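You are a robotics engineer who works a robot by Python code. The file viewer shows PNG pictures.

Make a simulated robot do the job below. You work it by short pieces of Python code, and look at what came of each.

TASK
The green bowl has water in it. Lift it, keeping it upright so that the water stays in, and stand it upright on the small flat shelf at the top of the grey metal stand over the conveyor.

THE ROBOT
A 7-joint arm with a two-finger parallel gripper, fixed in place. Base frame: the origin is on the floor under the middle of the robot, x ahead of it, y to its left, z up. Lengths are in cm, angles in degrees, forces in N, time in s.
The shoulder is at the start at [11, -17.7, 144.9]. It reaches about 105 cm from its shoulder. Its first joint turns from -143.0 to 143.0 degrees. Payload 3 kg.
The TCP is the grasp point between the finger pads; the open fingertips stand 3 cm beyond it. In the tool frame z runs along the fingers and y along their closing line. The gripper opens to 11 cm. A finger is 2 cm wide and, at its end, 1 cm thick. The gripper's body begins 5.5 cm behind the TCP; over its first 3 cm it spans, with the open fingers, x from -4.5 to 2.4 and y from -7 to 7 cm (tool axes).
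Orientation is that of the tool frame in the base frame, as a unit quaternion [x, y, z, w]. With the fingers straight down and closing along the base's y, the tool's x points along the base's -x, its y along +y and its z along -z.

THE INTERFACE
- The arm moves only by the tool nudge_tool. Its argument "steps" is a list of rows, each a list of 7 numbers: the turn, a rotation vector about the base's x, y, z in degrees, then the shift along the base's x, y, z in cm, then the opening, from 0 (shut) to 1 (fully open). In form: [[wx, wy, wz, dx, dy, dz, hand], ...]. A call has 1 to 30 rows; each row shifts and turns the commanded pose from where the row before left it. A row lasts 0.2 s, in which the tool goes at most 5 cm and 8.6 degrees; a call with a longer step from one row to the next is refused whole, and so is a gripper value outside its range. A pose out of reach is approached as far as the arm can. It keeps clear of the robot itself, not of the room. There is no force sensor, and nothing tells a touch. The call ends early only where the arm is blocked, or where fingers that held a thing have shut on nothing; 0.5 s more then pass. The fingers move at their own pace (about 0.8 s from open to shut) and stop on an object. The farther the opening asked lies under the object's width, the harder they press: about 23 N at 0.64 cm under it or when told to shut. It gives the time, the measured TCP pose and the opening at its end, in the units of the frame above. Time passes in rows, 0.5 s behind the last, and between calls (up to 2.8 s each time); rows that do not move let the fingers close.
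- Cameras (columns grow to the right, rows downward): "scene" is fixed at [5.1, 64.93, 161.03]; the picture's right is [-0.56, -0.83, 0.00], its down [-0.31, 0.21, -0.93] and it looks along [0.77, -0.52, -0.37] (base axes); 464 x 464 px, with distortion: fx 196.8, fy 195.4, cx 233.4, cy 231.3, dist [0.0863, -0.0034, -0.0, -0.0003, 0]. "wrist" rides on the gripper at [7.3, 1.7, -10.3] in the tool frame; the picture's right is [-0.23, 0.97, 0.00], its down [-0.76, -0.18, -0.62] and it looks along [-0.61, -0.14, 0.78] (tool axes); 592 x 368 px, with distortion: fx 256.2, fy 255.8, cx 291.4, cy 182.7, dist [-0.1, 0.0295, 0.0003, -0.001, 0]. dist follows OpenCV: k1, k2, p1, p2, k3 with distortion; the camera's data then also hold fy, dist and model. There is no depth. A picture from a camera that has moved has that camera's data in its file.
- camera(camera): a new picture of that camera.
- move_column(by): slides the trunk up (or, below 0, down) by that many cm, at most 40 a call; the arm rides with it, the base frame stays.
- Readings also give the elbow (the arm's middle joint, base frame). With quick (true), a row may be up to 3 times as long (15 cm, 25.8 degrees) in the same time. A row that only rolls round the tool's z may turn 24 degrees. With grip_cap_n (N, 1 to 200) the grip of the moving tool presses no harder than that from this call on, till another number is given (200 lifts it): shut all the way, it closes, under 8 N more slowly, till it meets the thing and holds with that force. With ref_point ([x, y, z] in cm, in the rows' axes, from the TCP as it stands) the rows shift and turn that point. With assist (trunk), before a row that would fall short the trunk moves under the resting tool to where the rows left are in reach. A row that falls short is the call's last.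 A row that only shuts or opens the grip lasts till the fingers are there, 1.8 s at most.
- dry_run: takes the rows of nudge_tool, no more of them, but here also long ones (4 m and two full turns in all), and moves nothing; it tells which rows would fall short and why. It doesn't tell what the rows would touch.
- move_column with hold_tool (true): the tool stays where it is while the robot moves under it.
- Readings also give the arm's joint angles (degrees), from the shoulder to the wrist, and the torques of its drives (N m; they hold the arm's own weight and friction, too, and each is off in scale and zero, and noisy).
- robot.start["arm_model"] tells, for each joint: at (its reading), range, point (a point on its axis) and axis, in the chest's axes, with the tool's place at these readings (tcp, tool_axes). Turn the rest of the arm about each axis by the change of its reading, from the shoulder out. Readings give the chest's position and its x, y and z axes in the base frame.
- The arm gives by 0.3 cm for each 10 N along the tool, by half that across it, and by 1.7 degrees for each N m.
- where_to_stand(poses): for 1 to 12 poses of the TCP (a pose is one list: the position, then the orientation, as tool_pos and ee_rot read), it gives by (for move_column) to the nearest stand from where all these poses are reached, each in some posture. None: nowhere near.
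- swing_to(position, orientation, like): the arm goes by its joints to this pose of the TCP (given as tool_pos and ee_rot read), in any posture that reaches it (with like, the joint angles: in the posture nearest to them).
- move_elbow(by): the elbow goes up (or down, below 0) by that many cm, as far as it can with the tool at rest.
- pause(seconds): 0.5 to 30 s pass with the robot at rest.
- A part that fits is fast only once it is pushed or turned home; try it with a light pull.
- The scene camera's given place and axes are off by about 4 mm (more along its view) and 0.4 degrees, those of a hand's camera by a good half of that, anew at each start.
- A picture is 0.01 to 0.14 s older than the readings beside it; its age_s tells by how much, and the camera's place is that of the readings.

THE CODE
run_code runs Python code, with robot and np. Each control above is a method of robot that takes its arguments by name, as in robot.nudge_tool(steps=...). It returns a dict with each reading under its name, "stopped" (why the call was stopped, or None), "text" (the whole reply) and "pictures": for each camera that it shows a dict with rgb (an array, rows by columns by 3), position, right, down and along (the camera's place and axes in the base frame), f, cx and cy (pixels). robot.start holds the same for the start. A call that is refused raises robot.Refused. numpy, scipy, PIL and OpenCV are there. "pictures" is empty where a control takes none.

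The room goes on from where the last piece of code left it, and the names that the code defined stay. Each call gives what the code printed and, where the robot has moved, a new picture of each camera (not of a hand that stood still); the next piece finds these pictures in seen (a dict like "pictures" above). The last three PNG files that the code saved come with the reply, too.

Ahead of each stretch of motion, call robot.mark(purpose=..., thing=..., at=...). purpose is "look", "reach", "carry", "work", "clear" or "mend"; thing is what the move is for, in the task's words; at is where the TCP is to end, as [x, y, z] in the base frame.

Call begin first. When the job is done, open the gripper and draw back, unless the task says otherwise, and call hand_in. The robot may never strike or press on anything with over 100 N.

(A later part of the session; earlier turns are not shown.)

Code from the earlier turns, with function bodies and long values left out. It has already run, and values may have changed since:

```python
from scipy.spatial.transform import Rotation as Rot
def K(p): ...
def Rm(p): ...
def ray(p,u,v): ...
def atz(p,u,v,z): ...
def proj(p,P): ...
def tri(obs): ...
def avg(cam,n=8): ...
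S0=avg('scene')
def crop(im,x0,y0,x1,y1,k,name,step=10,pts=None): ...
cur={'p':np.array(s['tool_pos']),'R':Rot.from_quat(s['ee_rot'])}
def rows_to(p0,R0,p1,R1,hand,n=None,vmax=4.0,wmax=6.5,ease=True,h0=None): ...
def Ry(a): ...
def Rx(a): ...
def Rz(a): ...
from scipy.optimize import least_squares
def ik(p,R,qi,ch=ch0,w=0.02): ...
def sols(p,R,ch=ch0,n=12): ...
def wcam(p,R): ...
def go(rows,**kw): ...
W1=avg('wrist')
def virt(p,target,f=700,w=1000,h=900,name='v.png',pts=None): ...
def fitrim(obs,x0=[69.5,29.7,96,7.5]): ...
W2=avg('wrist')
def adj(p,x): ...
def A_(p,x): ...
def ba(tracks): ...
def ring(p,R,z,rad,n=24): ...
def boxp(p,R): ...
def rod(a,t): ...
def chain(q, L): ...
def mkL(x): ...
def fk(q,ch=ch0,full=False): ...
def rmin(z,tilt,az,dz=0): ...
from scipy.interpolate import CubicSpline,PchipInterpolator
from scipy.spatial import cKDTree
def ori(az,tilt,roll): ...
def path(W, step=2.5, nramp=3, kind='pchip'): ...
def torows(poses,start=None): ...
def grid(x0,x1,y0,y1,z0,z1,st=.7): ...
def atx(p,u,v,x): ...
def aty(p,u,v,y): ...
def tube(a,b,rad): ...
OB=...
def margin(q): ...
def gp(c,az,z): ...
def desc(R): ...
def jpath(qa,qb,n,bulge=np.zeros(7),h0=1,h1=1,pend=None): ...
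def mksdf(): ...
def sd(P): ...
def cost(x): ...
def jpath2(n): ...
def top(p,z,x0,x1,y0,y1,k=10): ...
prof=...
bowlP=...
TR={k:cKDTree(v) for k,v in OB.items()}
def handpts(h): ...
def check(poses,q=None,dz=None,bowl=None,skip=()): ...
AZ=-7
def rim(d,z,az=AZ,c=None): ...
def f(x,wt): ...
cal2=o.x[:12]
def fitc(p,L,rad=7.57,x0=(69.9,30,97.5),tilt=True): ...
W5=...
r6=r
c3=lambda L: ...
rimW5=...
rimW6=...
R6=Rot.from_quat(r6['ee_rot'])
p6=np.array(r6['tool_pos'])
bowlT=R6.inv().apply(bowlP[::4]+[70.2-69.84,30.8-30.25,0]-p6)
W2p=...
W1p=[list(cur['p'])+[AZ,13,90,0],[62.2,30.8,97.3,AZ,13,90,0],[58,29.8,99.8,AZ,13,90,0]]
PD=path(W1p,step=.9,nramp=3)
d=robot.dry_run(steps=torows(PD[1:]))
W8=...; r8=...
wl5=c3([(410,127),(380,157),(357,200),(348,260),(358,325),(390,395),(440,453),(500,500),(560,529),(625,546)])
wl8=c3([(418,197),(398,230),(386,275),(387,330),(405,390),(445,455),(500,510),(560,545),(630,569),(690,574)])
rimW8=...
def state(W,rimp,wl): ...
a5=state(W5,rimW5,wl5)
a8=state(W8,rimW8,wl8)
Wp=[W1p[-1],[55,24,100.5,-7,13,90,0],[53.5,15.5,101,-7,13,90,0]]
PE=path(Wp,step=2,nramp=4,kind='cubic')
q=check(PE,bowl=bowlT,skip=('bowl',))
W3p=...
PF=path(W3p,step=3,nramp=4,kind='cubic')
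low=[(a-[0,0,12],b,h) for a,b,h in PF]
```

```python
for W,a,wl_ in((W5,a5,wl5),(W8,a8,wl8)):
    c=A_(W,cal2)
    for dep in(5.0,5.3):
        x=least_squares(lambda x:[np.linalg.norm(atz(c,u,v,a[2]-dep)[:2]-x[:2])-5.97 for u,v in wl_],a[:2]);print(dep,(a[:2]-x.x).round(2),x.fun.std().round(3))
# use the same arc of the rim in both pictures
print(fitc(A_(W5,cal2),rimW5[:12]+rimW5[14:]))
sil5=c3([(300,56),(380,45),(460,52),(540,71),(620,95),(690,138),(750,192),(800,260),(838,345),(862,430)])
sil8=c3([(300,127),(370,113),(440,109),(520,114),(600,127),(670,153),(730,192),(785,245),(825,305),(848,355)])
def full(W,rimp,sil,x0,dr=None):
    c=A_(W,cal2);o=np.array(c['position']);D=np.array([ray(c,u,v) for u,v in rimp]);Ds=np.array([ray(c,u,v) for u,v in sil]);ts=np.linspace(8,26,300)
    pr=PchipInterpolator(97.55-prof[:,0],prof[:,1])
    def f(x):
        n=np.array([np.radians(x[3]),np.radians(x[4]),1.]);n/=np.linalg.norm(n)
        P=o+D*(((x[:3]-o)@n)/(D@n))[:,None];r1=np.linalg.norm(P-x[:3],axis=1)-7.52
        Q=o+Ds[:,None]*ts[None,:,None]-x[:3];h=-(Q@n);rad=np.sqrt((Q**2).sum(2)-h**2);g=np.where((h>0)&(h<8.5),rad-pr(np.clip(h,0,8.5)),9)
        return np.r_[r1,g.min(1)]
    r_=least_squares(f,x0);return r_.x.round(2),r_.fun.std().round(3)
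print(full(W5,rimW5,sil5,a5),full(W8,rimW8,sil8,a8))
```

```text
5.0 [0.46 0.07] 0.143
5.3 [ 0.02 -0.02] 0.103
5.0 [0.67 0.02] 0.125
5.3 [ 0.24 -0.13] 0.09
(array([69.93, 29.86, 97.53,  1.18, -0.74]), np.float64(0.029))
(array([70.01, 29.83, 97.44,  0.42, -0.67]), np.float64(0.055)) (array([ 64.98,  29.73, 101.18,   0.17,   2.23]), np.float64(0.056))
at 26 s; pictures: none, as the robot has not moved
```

```python
RL=Rx(2.6)*Ry(0.6)*ori(-7,13,90);L=desc(RL);print(L)
a0,tl,rl=map(float,L)
def hp(x,y,z,yaw,h=0):return [x,y,z,a0+yaw+7,tl,rl,h]
Wp=[W1p[-1],[54.8,24,100.5,(-7+a0)/2,(13+tl)/2,(90+rl)/2,0],hp(53.3,15.5,101,-7)]
PE=path(Wp,step=1.8,nramp=4,kind='cubic');q=check(PE,bowl=bowlT,skip=('bowl',))
W3p=[hp(53.3,15.5,113,-7),hp(54.5,1,112.5,-14),hp(59.5,-13,112.5,-17),hp(71,-21,115,-10),hp(79,-22,123,8),hp(80.3,-17,131.3,22),hp(80.2,-9,132.8,30)]
PF=path(W3p,step=3,nramp=4,kind='cubic');check(PF,q=q,dz=12,bowl=bowlT,skip=('bowl',))
low=[(a-[0,0,12],b,h) for a,b,h in PF]
d=robot.dry_run(steps=torows(PE[1:]+low[2::2]));print(len(PF),d['text'])
if d['text'].startswith('every'):
    robot.mark(purpose='carry',thing='green bowl',at=[80,-7,128.3])
    r=go(torows(PE[1:]))
```

```text
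[ 4.5 12.3 78.2]
[58.0, 29.8, 99.8] [ -7  27 -29   4 -21 -31 -21] e0.0 {'small': 2.9, 'conv': 5.8, 'ctrl': 3.0, 'table': 3.6}
[57.8, 29.5, 99.8] [ -5  26 -30   4 -22 -32 -22] e0.0 {'small': 3.0, 'ctrl': 3.3, 'table': 3.7}
[57.4, 28.9, 99.9] [ -5  24 -31   6 -29 -33 -25] e0.0 {'small': 3.1, 'ctrl': 3.9, 'table': 3.7}
[56.9, 28.1, 100.0] [-10  20 -30  11 -39 -36 -34] e0.0 {'small': 3.4, 'ctrl': 4.8, 'table': 3.9}
[56.2, 26.9, 100.2] [-20  18 -26  16 -44 -38 -43] e0.0 {'small': 3.6, 'ctrl': 5.9, 'table': 4.0}
[55.4, 25.4, 100.4] [-21  17 -26  18 -49 -39 -48] e0.0 {'small': 4.0, 'table': 4.1}
[54.8, 23.9, 100.5] [-20  15 -28  19 -55 -39 -52] e0.0 {'small': 4.7, 'table': 4.3}
[54.3, 22.3, 100.6] [-20  14 -30  20 -60 -39 -56] e0.0 {'small': 5.7, 'table': 4.4}
[53.9, 20.6, 100.7] [-20  14 -31  21 -64 -39 -60] e0.0 {'table': 4.5}
[53.6, 18.9, 100.8] [-21  13 -32  23 -68 -39 -65] e0.0 {'box': 5.5, 'table': 4.5}
[53.5, 17.6, 100.9] [-21  12 -32  23 -70 -39 -68] e0.0 {'box': 4.4, 'table': 4.6}
[53.4, 16.5, 101.0] [-22  12 -32  24 -72 -39 -70] e0.0 {'box': 3.5, 'table': 4.6}
[53.3, 15.8, 101.0] [-22  12 -33  25 -73 -39 -72] e0.0 {'box': 3.0, 'table': 4.6}
[53.3, 15.5, 101.0] [-22  12 -33  25 -73 -39 -73] e0.0 {'box': 2.7, 'table': 4.6}
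[53.3, 15.5, 113.0] [-22  12 -32  25 -73 -39 -72] e0.0 {'small': 3.1}
[53.3, 14.9, 113.0] [-22  12 -32  25 -74 -39 -73] e0.0 {'small': 3.7}
[53.4, 13.8, 112.9] [-22  12 -33  26 -75 -39 -74] e0.0 {'small': 4.6}
[53.5, 12.0, 112.9] [-23  11 -32  26 -76 -39 -77] e0.0 {'small': 5.6}
[53.6, 9.7, 112.8] [-23  11 -32  27 -78 -39 -80] e0.0 {}
[53.8, 6.8, 112.7] [-22  11 -32  29 -80 -39 -84] e0.0 {}
[54.1, 3.9, 112.6] [-21  10 -32  30 -82 -39 -88] e0.0 {}
[54.5, 1.0, 112.5] [-20  10 -32  30 -83 -39 -92] e0.0 {}
[55.0, -2.0, 112.4] [-17  10 -32  31 -83 -39 -96] e0.0 {}
[55.7, -4.9, 112.4] [-14  10 -32  31 -84 -39 -99] e0.0 {}
[56.6, -7.7, 112.4] [  -9   10  -33   31  -83  -39 -102] e0.0 {'stand': 5.4}
[57.8, -10.3, 112.4] [  -4   10  -33   31  -82  -39 -104] e0.0 {'stand': 4.7}
[59.3, -12.8, 112.5] [   2   10  -33   30  -80  -39 -106] e0.0 {'stand': 4.4}
[61.3, -15.0, 112.6] [   8   11  -34   29  -77  -39 -106] e0.0 {'stand': 4.2}
[63.5, -16.9, 112.8] [  15   11  -34   27  -73  -39 -105] e0.0 {'stand': 4.3}
[65.9, -18.6, 113.3] [  22   12  -34   25  -68  -39 -103] e0.0 {'stand': 4.6}
[68.5, -19.9, 114.0] [  29   13  -34   22  -61  -39 -100] e0.0 {'stand': 5.2}
[71.1, -21.0, 115.0] [ 36  15 -34  19 -53 -39 -97] e0.0 {'stand': 5.8}
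[73.6, -21.8, 116.6] [ 40  17 -32  17 -41 -39 -94] e0.0 {}
[75.9, -22.3, 118.5] [ 40  20 -29  15 -27 -39 -93] e0.0 {}
[77.8, -22.3, 120.8] [ 48  26 -30   9 -11 -36 -88] e0.0 {'stand': 5.5}
[79.2, -21.9, 123.4] [ 46  30 -28   6   2 -34 -89] e0.0 {'stand': 4.9}
[79.9, -21.0, 126.2] [ 42  31 -25   6   7 -34 -93] e0.0 {'stand': 4.5}
[80.2, -19.5, 128.9] [ 38  32 -22   5  10 -35 -96] e0.0 {'stand': 4.4}
[80.3, -17.5, 131.0] [ 34  33 -21   5  12 -36 -99] e0.0 {'stand': 4.0}
[80.3, -15.0, 132.2] [  31   34  -20    5   13  -36 -100] e0.0 {'stand': 3.8}
[80.3, -12.7, 132.6] [  28   34  -19    5   13  -36 -101] e0.0 {'stand': 3.8}
[80.2, -10.9, 132.8] [  26   34  -19    5   14  -36 -101] e0.0 {'stand': 4.0}
[80.2, -9.6, 132.8] [  24   34  -18    5   13  -36 -101] e0.0 {'stand': 4.1}
[80.2, -9.0, 132.8] [  23   34  -18    5   13  -36 -102] e0.0 {'stand': 3.7}
30 every row is in reach
t: 29.3
tool_pos: [52.96, 15.66, 101.15]
ee_rot: [-0.656, 0.747, -0.066, 0.085]
grip_width: 0.49
joint angles: [-23.2, 12.1, -32.3, 24.9, -73.7, -39.2, -71.8]
joint torques: [0.25, 23.18, -5.87, 3.24, -0.08, 2.07, 0.01]
elbow: [28.08, 11.29, 116.1]
joints allow a turn about the tool's z of: [240.0, -100.0]
trunk travel left (down, up): [-75.6, 13.4]
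chest position: [0.13, -0.06, 136.35]
chest axes: [[1.0, 0.0, -0.0015], [0.0, 1.0, 0.0001], [0.0015, -0.0001, 1.0]]
cmd [ 53.3  15.5 101. ] err [-0.34  0.16  0.15] [-0.19 -0.07 -0.14]
at 29 s; pictures: scene, wrist
```

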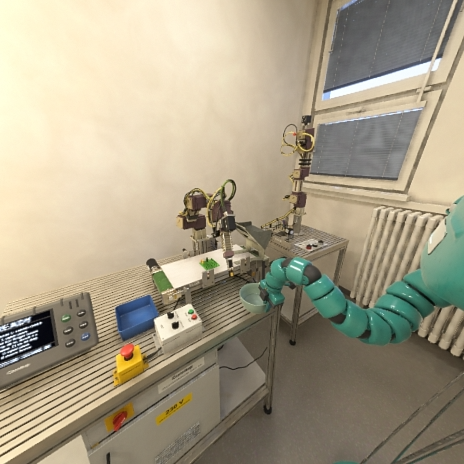

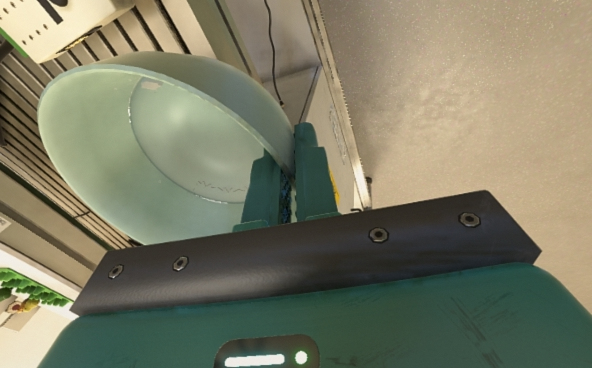

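```python
rb=r
robot.mark(purpose='carry',thing='green bowl',at=[80,-7,128.3])
r=robot.move_column(by=12);print(r['text']);cur['r']=r
cur['p']=cur['p']+[0,0,12]
print(np.array(r['tool_pos'])-cur['p'])
print(robot.dry_run(steps=torows(PF[1:]))['text'])
S9=avg('scene',2);crop(S9['rgb'],210,210,310,310,10,'b.png',10)
a=np.array(torows(PF[1:]));print(np.linalg.norm(np.diff(np.r_[[np.zeros(3)],a[:,3:6],[np.zeros(3)]],axis=0),axis=1).max()/.04)
```

```text
t: 31.1
tool_pos: [53.03, 15.61, 102.81]
ee_rot: [-0.656, 0.747, -0.066, 0.085]
grip_width: 0.49
joint angles: [-23.7, 12.7, -32.5, 25.1, -74.9, -39.9, -72.5]
joint torques: [-0.01, 23.27, -5.63, 3.1, -0.09, 1.99, 0.06]
elbow: [28.09, 11.89, 117.12]
out of reach, approached as far as the arm can: row 1
trunk travel left (down, up): [-75.6, 13.4]
chest position: [0.12, -0.06, 136.35]
chest axes: [[1.0, 0.0, -0.0015], [0.0, 1.0, 0.0001], [0.0015, -0.0001, 1.0]]
[ -0.27   0.11 -10.19]
every row is in reach
std 0.4023538136642885
25.566395200942054
at 31 s; pictures: scene, wrist, b.png
```

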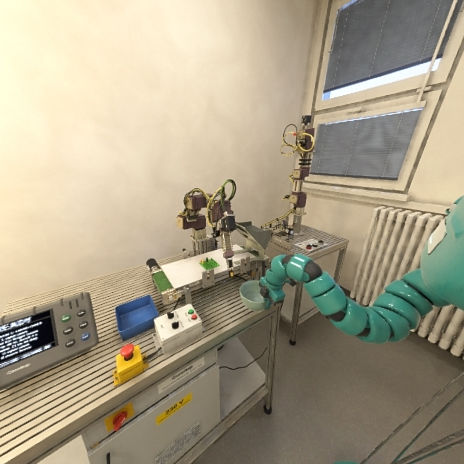

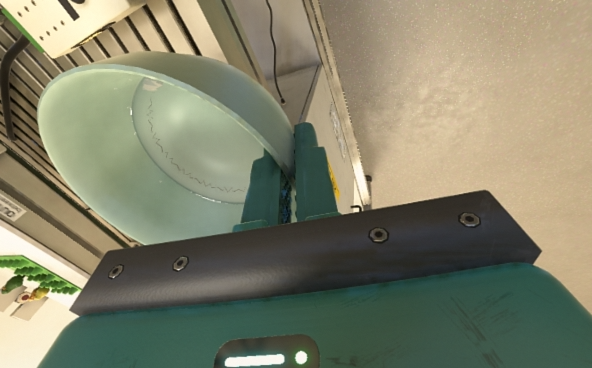

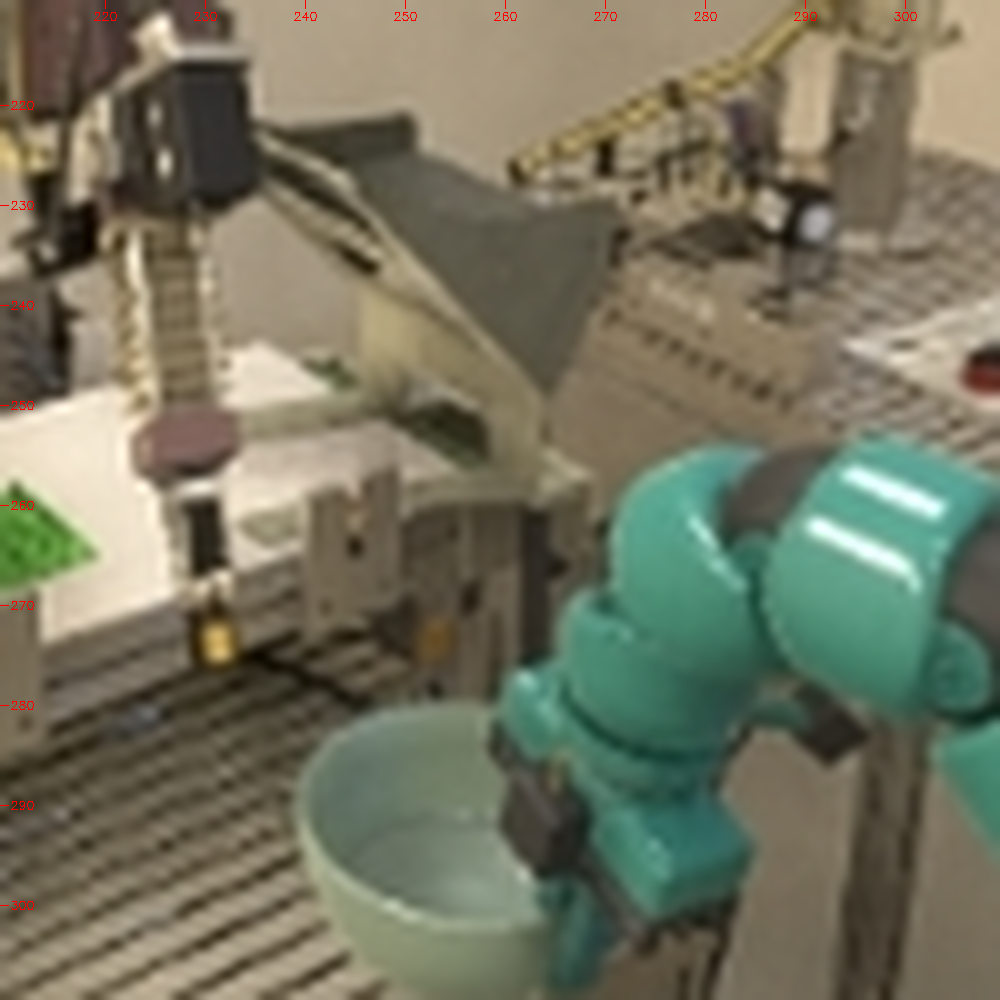

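```python
cur['p']=np.array([53.3,15.5,102.65])
robot.mark(purpose='carry',thing='green bowl',at=[80,-7,128.3])
r=robot.move_column(by=12,hold_tool=True);print(r['text']);cur['r']=r
print(np.array(r['tool_pos'])-cur['p'],(Rot.from_quat(r['ee_rot'])*cur['R'].inv()).as_rotvec(degrees=True))
```

```text
t: 33.3
tool_pos: [52.96, 15.67, 102.57]
ee_rot: [-0.655, 0.748, -0.064, 0.084]
grip_width: 0.49
joint angles: [-21.2, 11.8, -34.3, 24.4, -76.1, -38.6, -71.6]
joint torques: [-0.5, 22.56, -6.49, 2.48, -0.18, 2.03, -0.02]
elbow: [27.67, 11.22, 118.18]
out of reach, approached as far as the arm can: row 1
trunk travel left (down, up): [-76.9, 12.1]
chest position: [0.14, -0.02, 137.58]
chest axes: [[1.0, 0.0, -0.0014], [0.0, 1.0, 0.0001], [0.0014, -0.0001, 1.0]]
[-0.34  0.17 -0.08] [-0.07849756  0.16893902 -0.29183116]
at 33 s; pictures: scene, wrist
```

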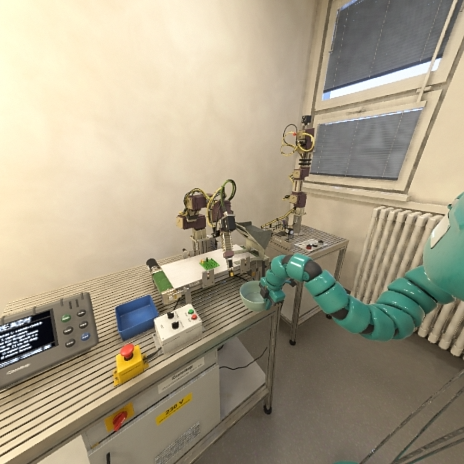

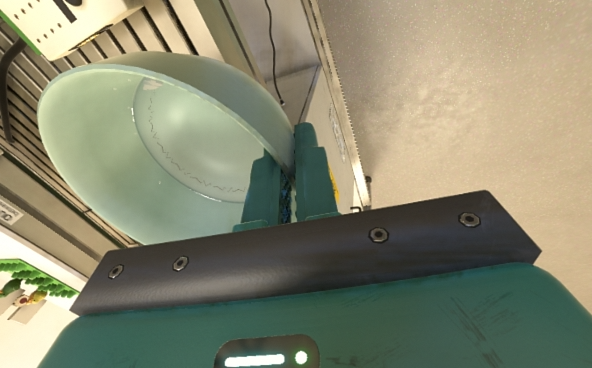

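```python
cur['p']=np.array([53.3,15.5,102.45])
W9=avg('wrist',4);W9c=A_(W9,cal2)
crop(W9['rgb'],0,0,200,130,5,'a.png',10)
V9=virt(W9,[68,3,93],f=900,name='b.png')
S0c=A_(S0,cal2)
for z in(92.8,):print([atz(S0c,*uv,z).round(1).tolist() for uv in[(252.3,285),(259,282.2),(272.7,292.8),(266,296.3),(264,288.5),(278,300)]])
for zz in (104,105,106):
    W3p=[hp(53.3,15.5,102.45,-7),hp(51.5,2,zz,-18),hp(57.5,-13,zz,-24),hp(70,-21.5,zz+.5,-15),hp(79,-22.5,108,6),hp(80.5,-22,114,18)]
    PF=path(W3p,step=3,nramp=4,kind='cubic');print(zz,len(PF),robot.dry_run(steps=torows(PF[1:]))['text'])
```

```text
std 3.513893418247362
[[75.5, 5.2, 92.8], [75.4, 0.4, 92.8], [64.5, 0.4, 92.8], [64.4, 5.2, 92.8], [69.6, 1.9, 92.8], [59.2, 2.1, 92.8]]
104 26 every row is in reach
105 26 would fall short: row 16 (row 16: joint 3, 6 at its end (1 is at the shoulder); short by 1.1 cm and 1.0 degrees; another posture of the arm reaches the last pose; with assist the robot looks for a place from which the rows are in reach)
106 26 would fall short: row 14, 16 (row 14: joint 3, 6 at its end (1 is at the shoulder); short by 1.1 cm and 1.0 degrees; another posture of the arm reaches the last pose; with assist the robot looks for a place from which the rows are in reach)
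at 33 s; pictures: scene, wrist, a.png, b.png
```

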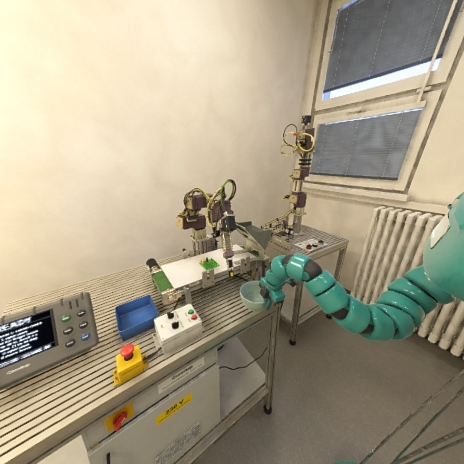

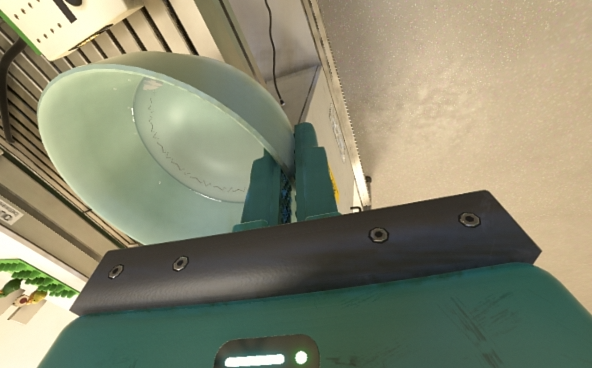

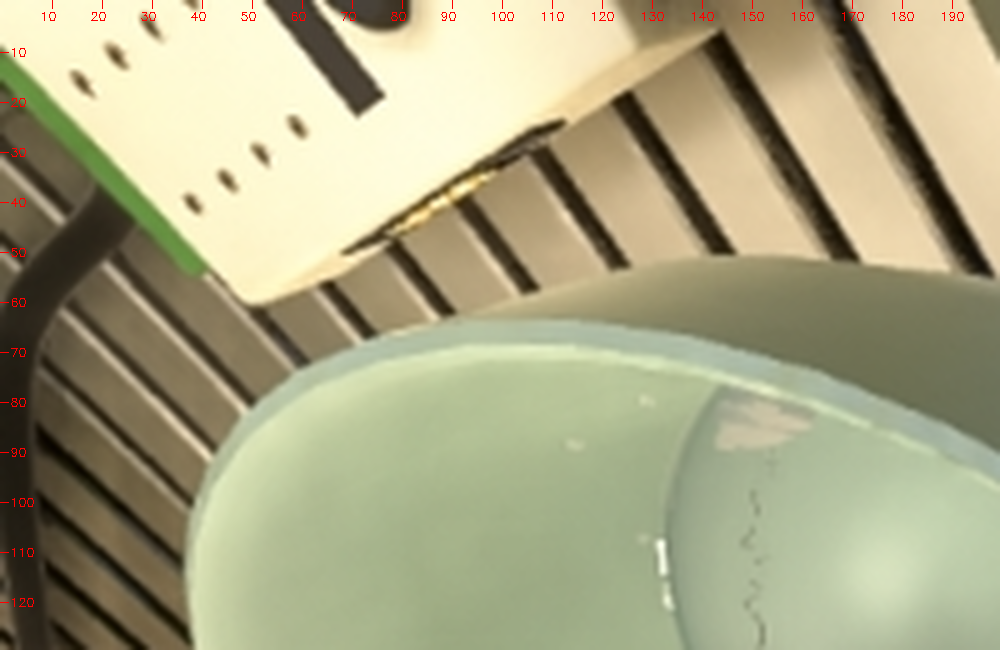

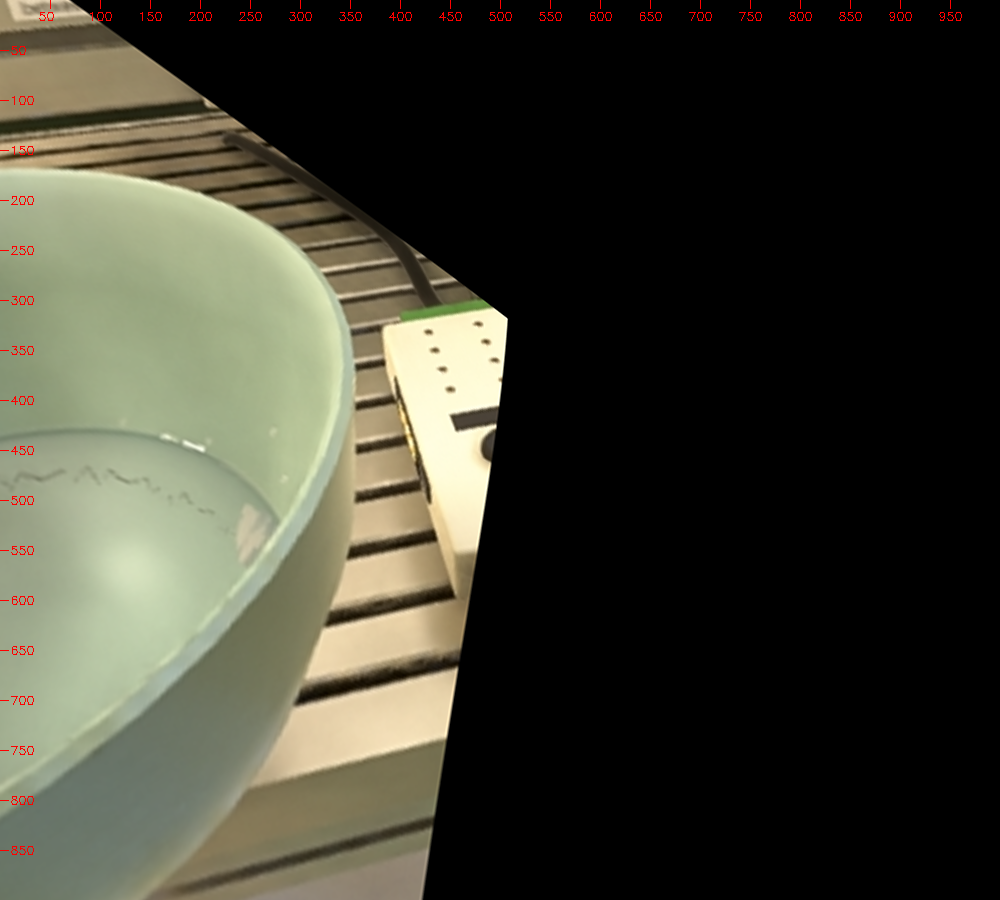

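```python
OB['box']=np.r_[grid(58,76,0,5.6,89,93.5),tube([73.5,-1.2,89],[78.5,-6,104],1.2)];TR['box']=cKDTree(OB['box'])
R9=Rot.from_quat(r['ee_rot'])
bowlT=R9.inv().apply(bowlP[::4]-[69.84,30.25,97.55]+[7.4,-.25,1.05])
W3p=[hp(53.3,15.5,102.45,-7),hp(52.5,2,103.2,-15),hp(58.5,-13,102.8,-19),hp(71,-21,103.5,-8),hp(80,-22.3,108,10),hp(81.3,-22,116,20)]
PF=path(W3p,step=2.8,nramp=4,kind='cubic');check(PF,bowl=bowlT,skip=('bowl',))
d=robot.dry_run(steps=torows(PF[1:]));print(len(PF),d['text'])
if d['text'].startswith('every'):
    robot.mark(purpose='carry',thing='green bowl',at=[80,-7,128.3])
    r=go(torows(PF[1:]))
```

```text
[53.3, 15.5, 102.4] [-22  12 -33  25 -74 -39 -72] e0.0 {'box': 5.5}
[53.2, 15.0, 102.5] [-22  12 -33  25 -75 -39 -73] e0.0 {'box': 5.1}
[53.1, 13.9, 102.6] [-22  12 -33  26 -77 -39 -75] e0.0 {'box': 4.3}
[52.9, 12.2, 102.7] [-23  11 -33  27 -79 -39 -78] e0.0 {'box': 3.1}
[52.6, 10.1, 102.8] [-24  11 -34  28 -82 -39 -81] e0.0 {'box': 1.9}
[52.4, 7.3, 103.0] [-25  11 -34  29 -85 -39 -85] e0.0 {'box': 2.0}
[52.4, 4.6, 103.1] [-25  11 -34  31 -88 -39 -89] e0.0 {'box': 2.2}
[52.5, 1.9, 103.2] [-24  11 -33  31 -89 -39 -92] e0.0 {'box': 2.2}
[52.9, -0.8, 103.2] [-22  11 -33  32 -90 -39 -96] e0.0 {'box': 2.2}
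[53.6, -3.5, 103.2] [-19  11 -33  32 -90 -39 -99] e0.0 {'box': 2.7}
[54.5, -6.2, 103.1] [ -15   11  -34   32  -90  -39 -102] e0.0 {'box': 4.6}
[55.7, -8.7, 103.0] [ -10   11  -34   32  -88  -39 -104] e0.0 {}
[57.1, -11.1, 102.9] [  -4   11  -34   31  -86  -39 -105] e0.0 {}
[58.7, -13.3, 102.8] [   2   11  -34   30  -84  -39 -106] e0.0 {'stand': 5.5}
[60.6, -15.2, 102.7] [   8   11  -35   29  -80  -39 -106] e0.0 {'stand': 5.2}
[62.7, -17.0, 102.7] [  15   11  -35   27  -76  -39 -106] e0.0 {'stand': 5.1}
[65.0, -18.5, 102.7] [  21   12  -35   25  -71  -39 -105] e0.0 {'stand': 5.1, 'conv': 5.9}
[67.5, -19.7, 103.0] [  28   13  -35   23  -64  -39 -103] e0.0 {'stand': 5.2, 'conv': 5.8}
[70.1, -20.7, 103.3] [  34   14  -34   20  -55  -39 -101] e0.0 {'stand': 5.6, 'conv': 5.7}
[72.9, -21.5, 103.9] [ 36  16 -31  18 -42 -39 -98] e0.0 {'stand': 5.8, 'conv': 5.8}
[75.7, -21.9, 104.8] [ 38  19 -28  15 -28 -38 -96] e0.0 {'stand': 5.6, 'conv': 5.6}
[78.2, -22.2, 106.1] [ 47  25 -29   8 -12 -34 -90] e0.0 {'stand': 5.2, 'conv': 5.3}
[80.0, -22.3, 107.9] [ 44  29 -26   5   0 -32 -93] e0.0 {'stand': 4.7, 'conv': 5.0}
[80.9, -22.3, 110.3] [ 39  30 -22   5   4 -32 -97] e0.0 {'stand': 4.2, 'conv': 5.2}
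[81.2, -22.2, 112.5] [  37   31  -21    4    7  -33 -100] e0.0 {'stand': 3.8, 'conv': 5.6}
[81.3, -22.1, 114.2] [  36   32  -20    4    8  -33 -102] e0.0 {'stand': 3.5}
[81.3, -22.0, 115.4] [  35   32  -19    4    9  -34 -103] e0.0 {'stand': 3.3}
[81.3, -22.0, 116.0] [  35   32  -19    5   10  -34 -104] e0.0 {'stand': 3.2}
28 every row is in reach
t: 39.3
tool_pos: [81.07, -22.08, 116.09]
ee_rot: [0.812, -0.574, 0.045, -0.097]
grip_width: 0.49
joint angles: [37.9, 32.0, -21.2, 4.9, 9.2, -34.2, -101.7]
joint torques: [0.76, 27.82, 1.64, 11.04, 0.12, 2.09, 0.07]
elbow: [54.9, -27.07, 135.86]
joints allow a turn about the tool's z of: [280.0, -70.0]
trunk travel left (down, up): [-76.9, 12.1]
chest position: [0.3, -0.24, 137.81]
chest axes: [[1.0, 0.0001, -0.0027], [-0.0001, 1.0, 0.0019], [0.0027, -0.0019, 1.0]]
cmd [ 81.3 -22.  116. ] err [-0.23 -0.08  0.09] [-0.27 -0.13 -0.25]
at 39 s; pictures: scene, wrist
```

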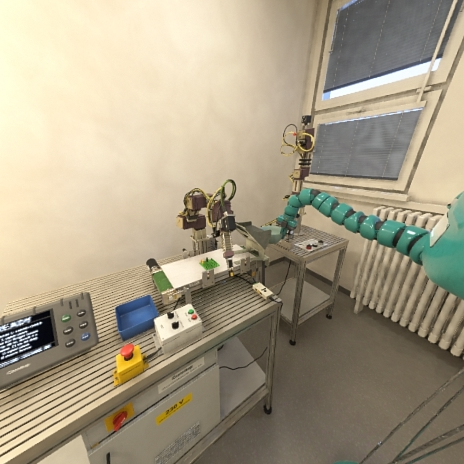

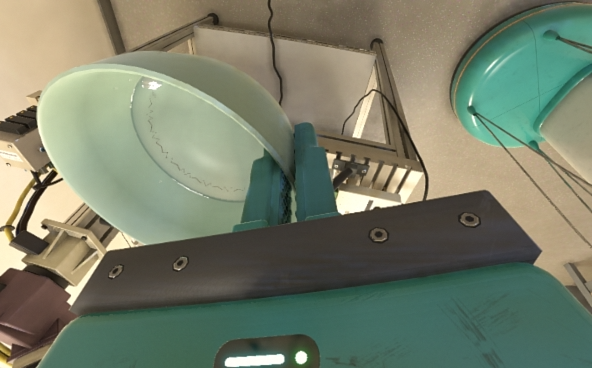

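```python
robot.mark(purpose='carry',thing='green bowl',at=[80,-7,128.3])
r=robot.move_column(by=10);print(r['text']);cur['r']=r
print(np.array(r['tool_pos'])-cur['p'],(Rot.from_quat(r['ee_rot'])*cur['R'].inv()).as_rotvec(degrees=True))
```

```text
t: 40.9
tool_pos: [81.01, -22.16, 125.78]
ee_rot: [0.811, -0.576, 0.045, -0.097]
grip_width: 0.49
joint angles: [38.7, 32.2, -21.6, 4.6, 9.6, -33.9, -101.6]
joint torques: [-0.1, 26.83, 1.9, 10.86, 0.25, 1.96, 0.07]
elbow: [54.79, -27.2, 146.23]
trunk travel left (down, up): [-86.9, 2.1]
chest position: [0.36, -0.28, 147.68]
chest axes: [[1.0, 0.0, -0.0028], [0.0, 1.0, 0.002], [0.0028, -0.002, 1.0]]
[-0.29 -0.16  9.78] [-0.25350847 -0.11631704 -0.49720327]
at 41 s; pictures: scene, wrist
```

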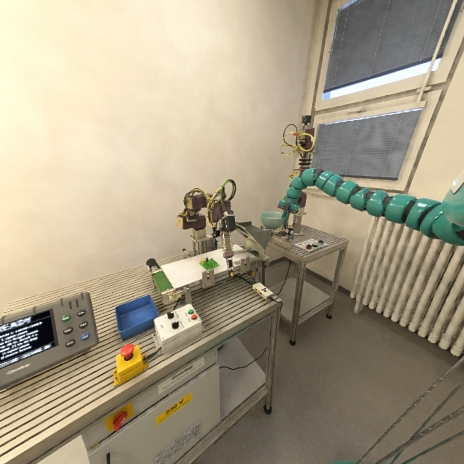

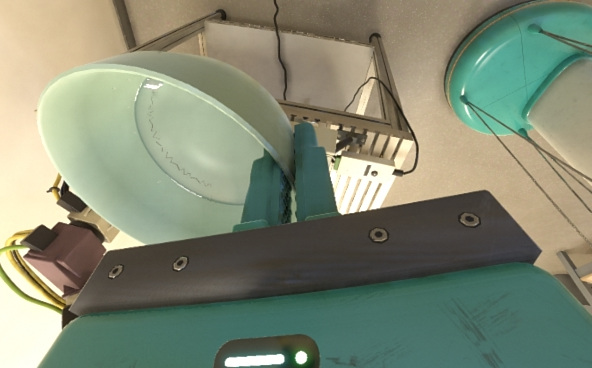

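```python
cur['p']=np.array([81.3,-22,125.75])
W10=avg('wrist',4);S10=avg('scene',4);r10=r
crop(W10['rgb'],10,15,330,255,3,'a.png',10,rimW8+sil8)
R8=Rot.from_quat(r8['ee_rot']);cT=R8.inv().apply(np.array([65.08,29.75,101.1])-r8['tool_pos']);nT=R8.inv().apply([np.radians(-.6),np.radians(2.8),1])
def bowlnow(r):
    R=Rot.from_quat(r['ee_rot']);return np.array(r['tool_pos'])+R.apply(cT),R.apply(nT)
c,n=bowlnow(r);print(c,np.degrees(n[:2]))
def circ(c,rad,k=24):
    a=np.linspace(0,2*np.pi,k,endpoint=False);return np.c_[c[0]+rad*np.cos(a),c[1]+rad*np.sin(a),np.full(k,c[2])]
shc=np.array([[77.7,-7.5,120.9],[94.3,-7.5,120.9],[94.3,1.9,120.9],[77.7,1.9,120.9]])
crop(S10['rgb'],230,195,300,250,15,'b.png',5,proj(A_(S10,cal2),np.r_[circ(c,7.6),circ(c-[0,0,8.5],3.5,12),shc]))
SC=np.array([86.0,-2.8]);YAW=30
Rp=ori(*hp(0,0,0,YAW)[3:6]);off=Rp.apply(cT);print(off)
tp=np.r_[SC-off[:2]+[.25,0],0];print(tp)
W4p=[hp(81.3,-22,125.75,20),hp(81,-19.5,130.8,22),hp(80.3,-12.5,132.7,27),hp(tp[0],tp[1],130.3,YAW)]
PG=path(W4p,step=1.6,nramp=4,kind='cubic');check(PG,bowl=bowlT,skip=('bowl',))
d=robot.dry_run(steps=torows(PG[1:]));print(len(PG),d['text'])
```

```text
std 2.9458649950468363
std 0.6048146043184139
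[ 87.72202762 -19.0515907  126.85846038] [-0.66692582  0.40990322]
[6.03638413 4.27492761 1.07873098]
[80.21361587 -7.07492761  0.        ]
[81.3, -22.0, 125.8] [  36   32  -20    5   10  -34 -103] e0.0 {'stand': 4.6}
[81.3, -21.9, 126.1] [  36   32  -20    5   10  -34 -103] e0.0 {'stand': 4.6}
[81.3, -21.7, 126.7] [  35   32  -19    5   10  -34 -103] e0.0 {'stand': 4.7}
[81.2, -21.4, 127.6] [  35   33  -19    5   11  -35 -103] e0.0 {'stand': 4.9}
[81.2, -20.9, 128.8] [  34   33  -19    5   12  -35 -103] e0.0 {'stand': 4.9}
[81.1, -20.1, 130.1] [  33   33  -18    5   12  -36 -103] e0.0 {'stand': 4.8}
[80.9, -19.0, 131.2] [  32   34  -18    5   13  -36 -102] e0.0 {'stand': 4.7}
[80.8, -17.7, 132.0] [  31   34  -18    5   14  -36 -102] e0.0 {'stand': 4.4}
[80.6, -16.1, 132.6] [  30   34  -18    5   14  -36 -102] e0.0 {'stand': 4.1}
[80.5, -14.5, 132.8] [  29   34  -18    5   14  -37 -101] e0.0 {'stand': 3.8}
[80.3, -12.9, 132.8] [  28   34  -18    5   14  -37 -101] e0.0 {'stand': 3.7}
[80.2, -11.3, 132.4] [  27   34  -19    5   14  -36 -101] e0.0 {'stand': 3.5}
[80.2, -9.8, 131.8] [  25   34  -19    5   13  -36 -100] e0.0 {'stand': 3.2}
[80.2, -8.7, 131.3] [  24   34  -19    5   13  -36 -100] e0.0 {'stand': 2.5}
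[80.2, -7.9, 130.8] [  24   33  -19    5   12  -36 -100] e0.0 {'stand': 1.6}
[80.2, -7.3, 130.5] [  23   33  -19    5   12  -36 -100] e0.0 {'stand': 1.0}
[80.2, -7.1, 130.3] [  23   33  -19    5   12  -36 -100] e0.0 {'stand': 0.6}
17 every row is in reach
at 41 s; pictures: scene, wrist, a.png, b.png
```

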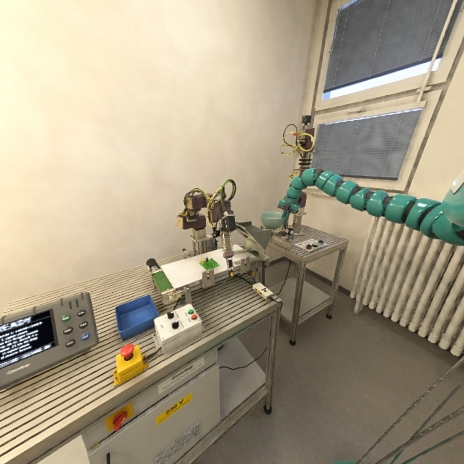

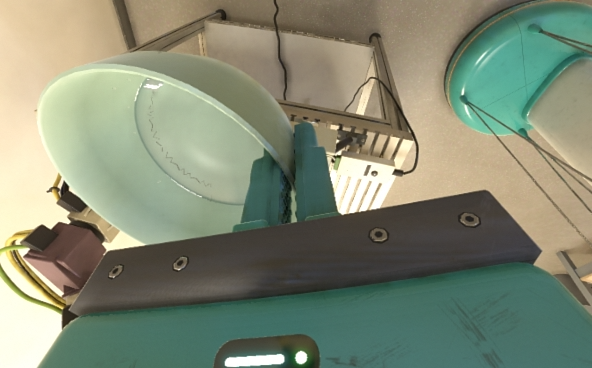

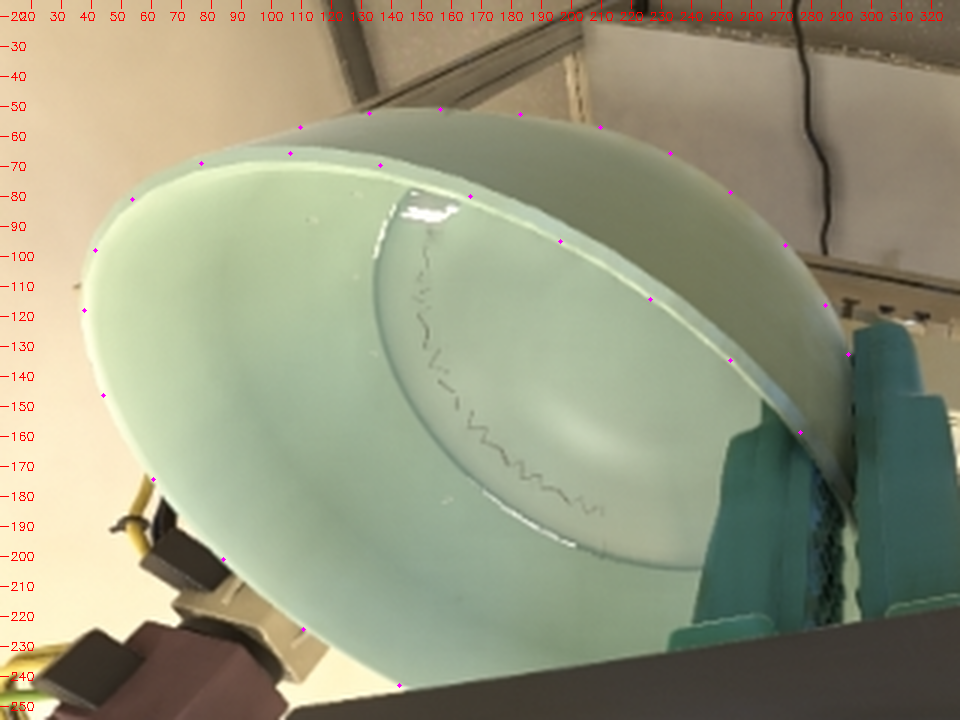

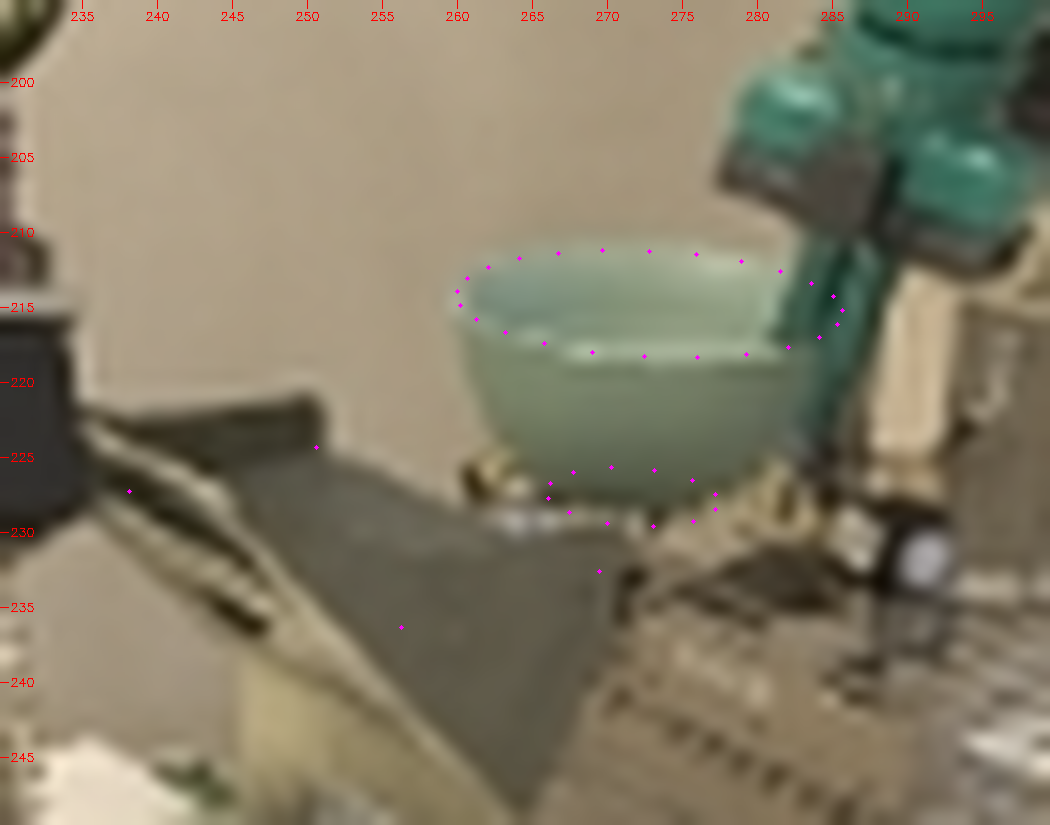

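```python
W2d=A_(W2,cal2);W1d=A_(W1,cal2)
for uv in[(286,151),(300,180),(320,215)]:print('frame/far plate line',atx(W2d,*uv,94.2).round(1))
print('inner corner top',tri([(W2d,292.5,145),(W1d,391,187.5)]))
print('window far corner',tri([(W2d,306,162),(W1d,400.5,198)]))
for x in(79,80):print('window near corner',atx(W2d,366,125,x).round(1))
print('shelf back edge',[atz(W2d,*uv,120.7).round(1).tolist() for uv in[(277.7,154.5),(310,131.5),(344,107)]])
print('shelf front edge',[atz(W2d,*uv,120.7).round(1).tolist() for uv in[(212,130.5),(240,86),(267,43)]])
```

```text
frame/far plate line [ 94.2   2.9 119.6]
frame/far plate line [ 94.2   5.8 123.2]
frame/far plate line [ 94.2   9.8 127.4]
inner corner top (array([ 91.62735828,   2.40916759, 120.16560014]), [array([-0.6,  1.3]), array([ 0.5, -1.1])])
window far corner (array([ 92.28119099,   5.28798511, 121.15221866]), [array([ 0.2, -0.5]), array([-0.2,  0.4])])
window near corner [ 79.    3.2 123. ]
window near corner [ 80.    4.2 122. ]
shelf back edge [[94.2, 1.7, 120.7], [86.4, 1.8, 120.7], [80.6, 1.8, 120.7]]
shelf front edge [[94.5, -7.7, 120.7], [84.6, -7.6, 120.7], [78.7, -7.6, 120.7]]
at 41 s; pictures: none, as the robot has not moved
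```

```python
robot.mark(purpose='carry',thing='green bowl',at=[80.2,-7.1,128.2])
r=go(torows(PG[1:]));r11=r
W11=avg('wrist',4);S11=avg('scene',4)
c,n=bowlnow(r);print(c,np.degrees(n[:2]))
edge=np.concatenate([np.linspace(shc[i],shc[(i+1)%4],12) for i in range(4)])-[0,0.1,.2]
crop(W11['rgb'],10,0,380,255,3,'a.png',10,proj(A_(W11,cal2),np.r_[edge,circ(c-[0,0,8.5],3.5,24),[[77.4,-6.25,120.2],[77.4,.42,120.16]]]))
crop(S11['rgb'],225,195,295,250,15,'b.png',5,proj(A_(S11,cal2),np.r_[circ(c,7.6),circ(c-[0,0,8.5],3.5,12),shc]))
```

```text
t: 45.3
tool_pos: [79.92, -6.94, 130.49]
ee_rot: [0.858, -0.502, 0.035, -0.102]
grip_width: 0.49
joint angles: [26.1, 33.8, -21.1, 4.6, 13.0, -35.0, -98.5]
joint torques: [-0.46, 26.55, 2.83, 12.45, 0.24, 1.87, -0.01]
elbow: [55.6, -17.86, 149.66]
joints allow a turn about the tool's z of: [270.0, -70.0]
trunk travel left (down, up): [-86.9, 2.1]
chest position: [0.43, -0.22, 147.99]
chest axes: [[1.0, 0.0, -0.0028], [0.0, 1.0, 0.0014], [0.0028, -0.0014, 1.0]]
cmd [ 80.21  -7.07 130.3 ] err [-0.29  0.13  0.19] [-0.01 -0.12 -0.37]
std 4.336308212682908
std 0.6047583520561288
[ 85.98172381  -2.70409614 131.580515  ] [-0.69003288  0.06793819]
at 45 s; pictures: scene, wrist, a.png, b.png
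```

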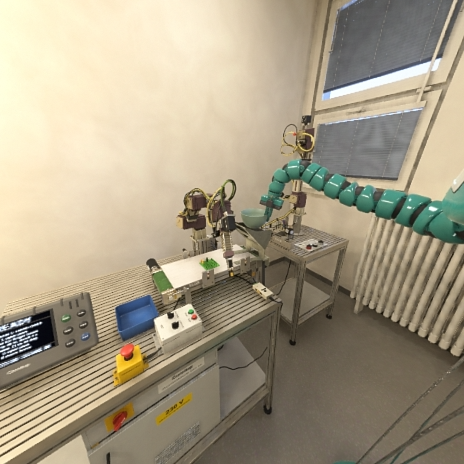

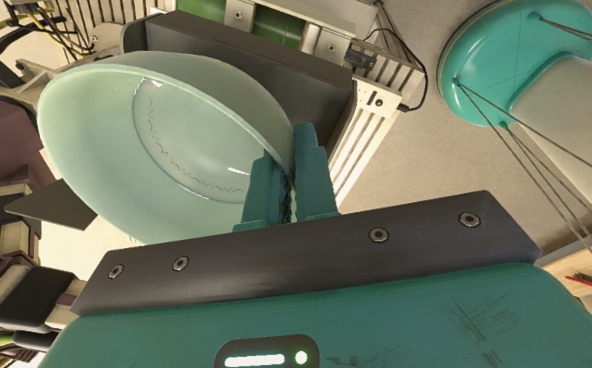

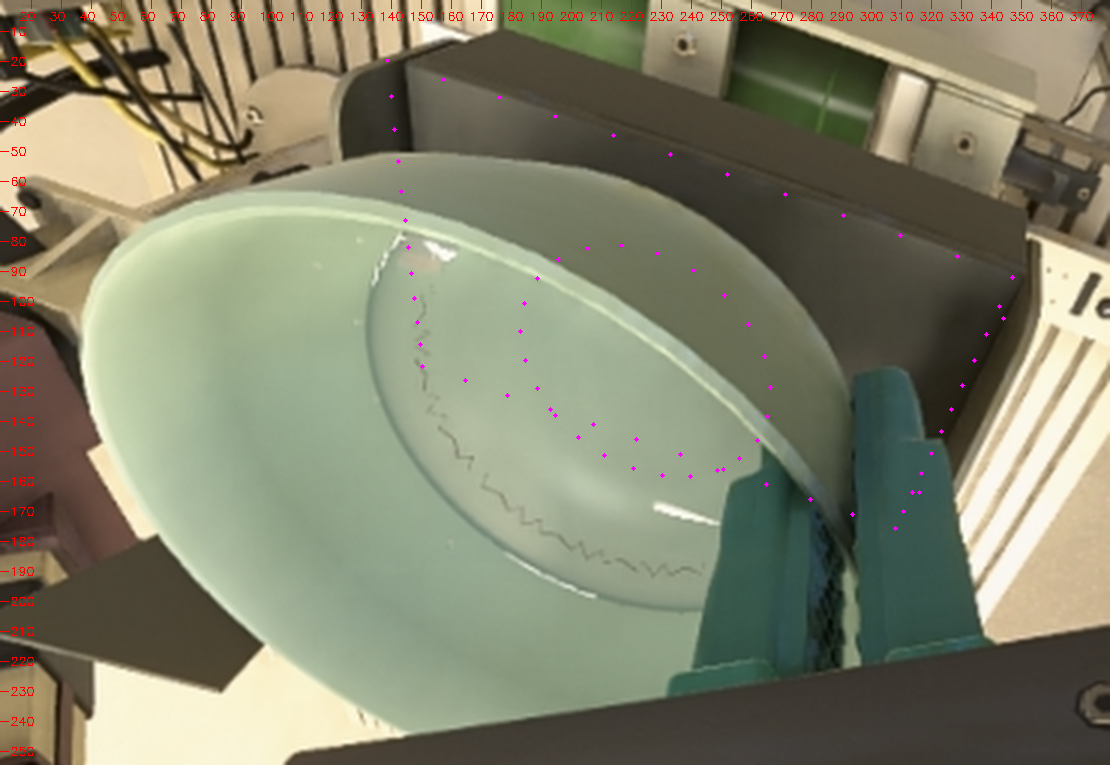

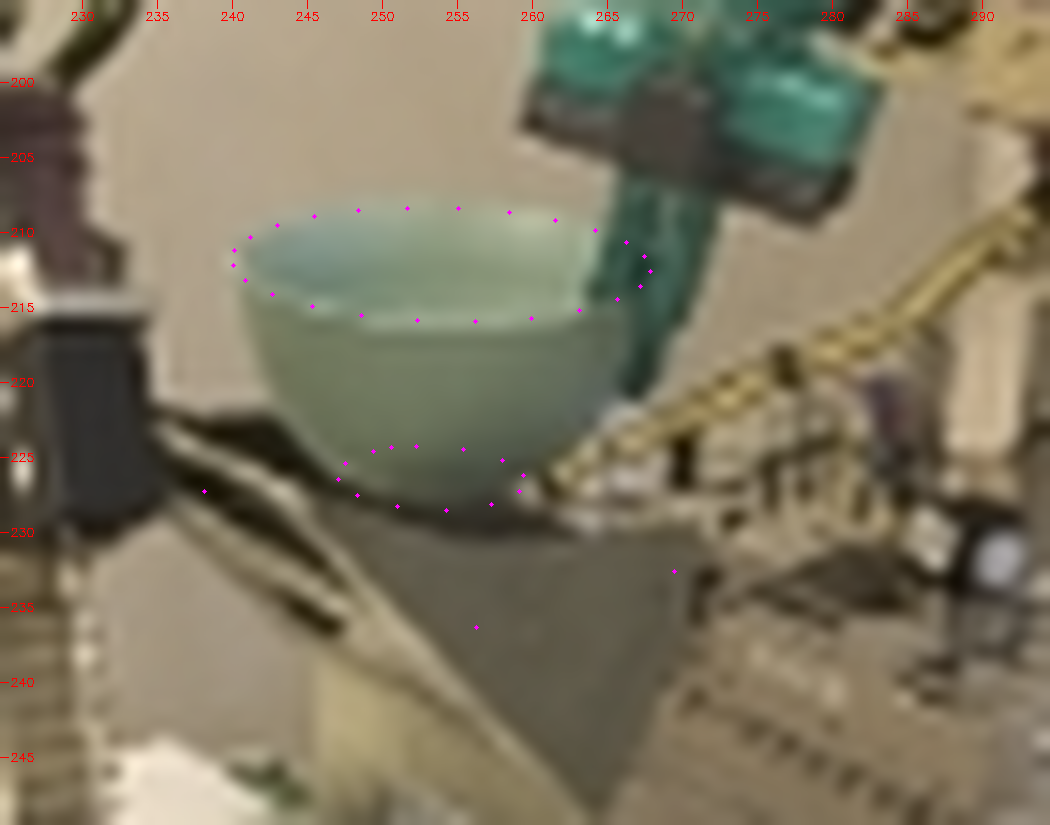

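```python
Wc=A_(W11,cal2)
for z in(120.4,120.7,121.0):
    a,b=atz(Wc,144.5,21,z),atz(Wc,351,91,z);print(z,a.round(2),b.round(2),np.linalg.norm(a-b).round(2))
tgt=cur['p']+[-.25,-.15,-2.3]
robot.mark(purpose='carry',thing='green bowl',at=[round(float(v),1) for v in tgt])
r=go(rows_to(cur['p'],cur['R'],tgt,Ry(.5)*cur['R'],0,n=8));r12=r
W12=avg('wrist',4);S12=avg('scene',4)
c,n=bowlnow(r);print(c,np.degrees(n[:2]))
crop(W12['rgb'],10,0,380,255,3,'a.png',10,rimW8+sil8)
crop(S12['rgb'],225,195,295,250,15,'b.png',5)
```

```text
120.4 [ 94.02  -7.53 120.4 ] [ 77.42  -7.67 120.4 ] 16.6
120.7 [ 93.81  -7.65 120.7 ] [ 77.47  -7.79 120.7 ] 16.34
121.0 [ 93.6   -7.77 121.  ] [ 77.52  -7.91 121.  ] 16.08
t: 47.2
tool_pos: [79.78, -7.08, 128.3]
ee_rot: [0.859, -0.501, 0.031, -0.101]
grip_width: 0.49
joint angles: [27.7, 33.0, -22.3, 4.7, 11.7, -34.6, -98.5]
joint torques: [-0.06, 24.91, 2.0, 8.45, 0.13, 1.67, 0.02]
elbow: [55.48, -18.11, 148.08]
joints allow a turn about the tool's z of: [270.0, -70.0]
trunk travel left (down, up): [-86.9, 2.1]
chest position: [0.41, -0.21, 147.99]
chest axes: [[1.0, 0.0, -0.0026], [0.0, 1.0, 0.0014], [0.0026, -0.0014, 1.0]]
cmd [ 79.96  -7.22 128.  ] err [-0.18  0.14  0.3 ] [ 0.1  -0.18 -0.17]
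std 8.24643798116356
std 0.6051714727899817
[ 85.83529506  -2.8252663  129.3522561 ] [-0.24636431 -0.04991641]
at 47 s; pictures: scene, wrist, a.png, b.png
```

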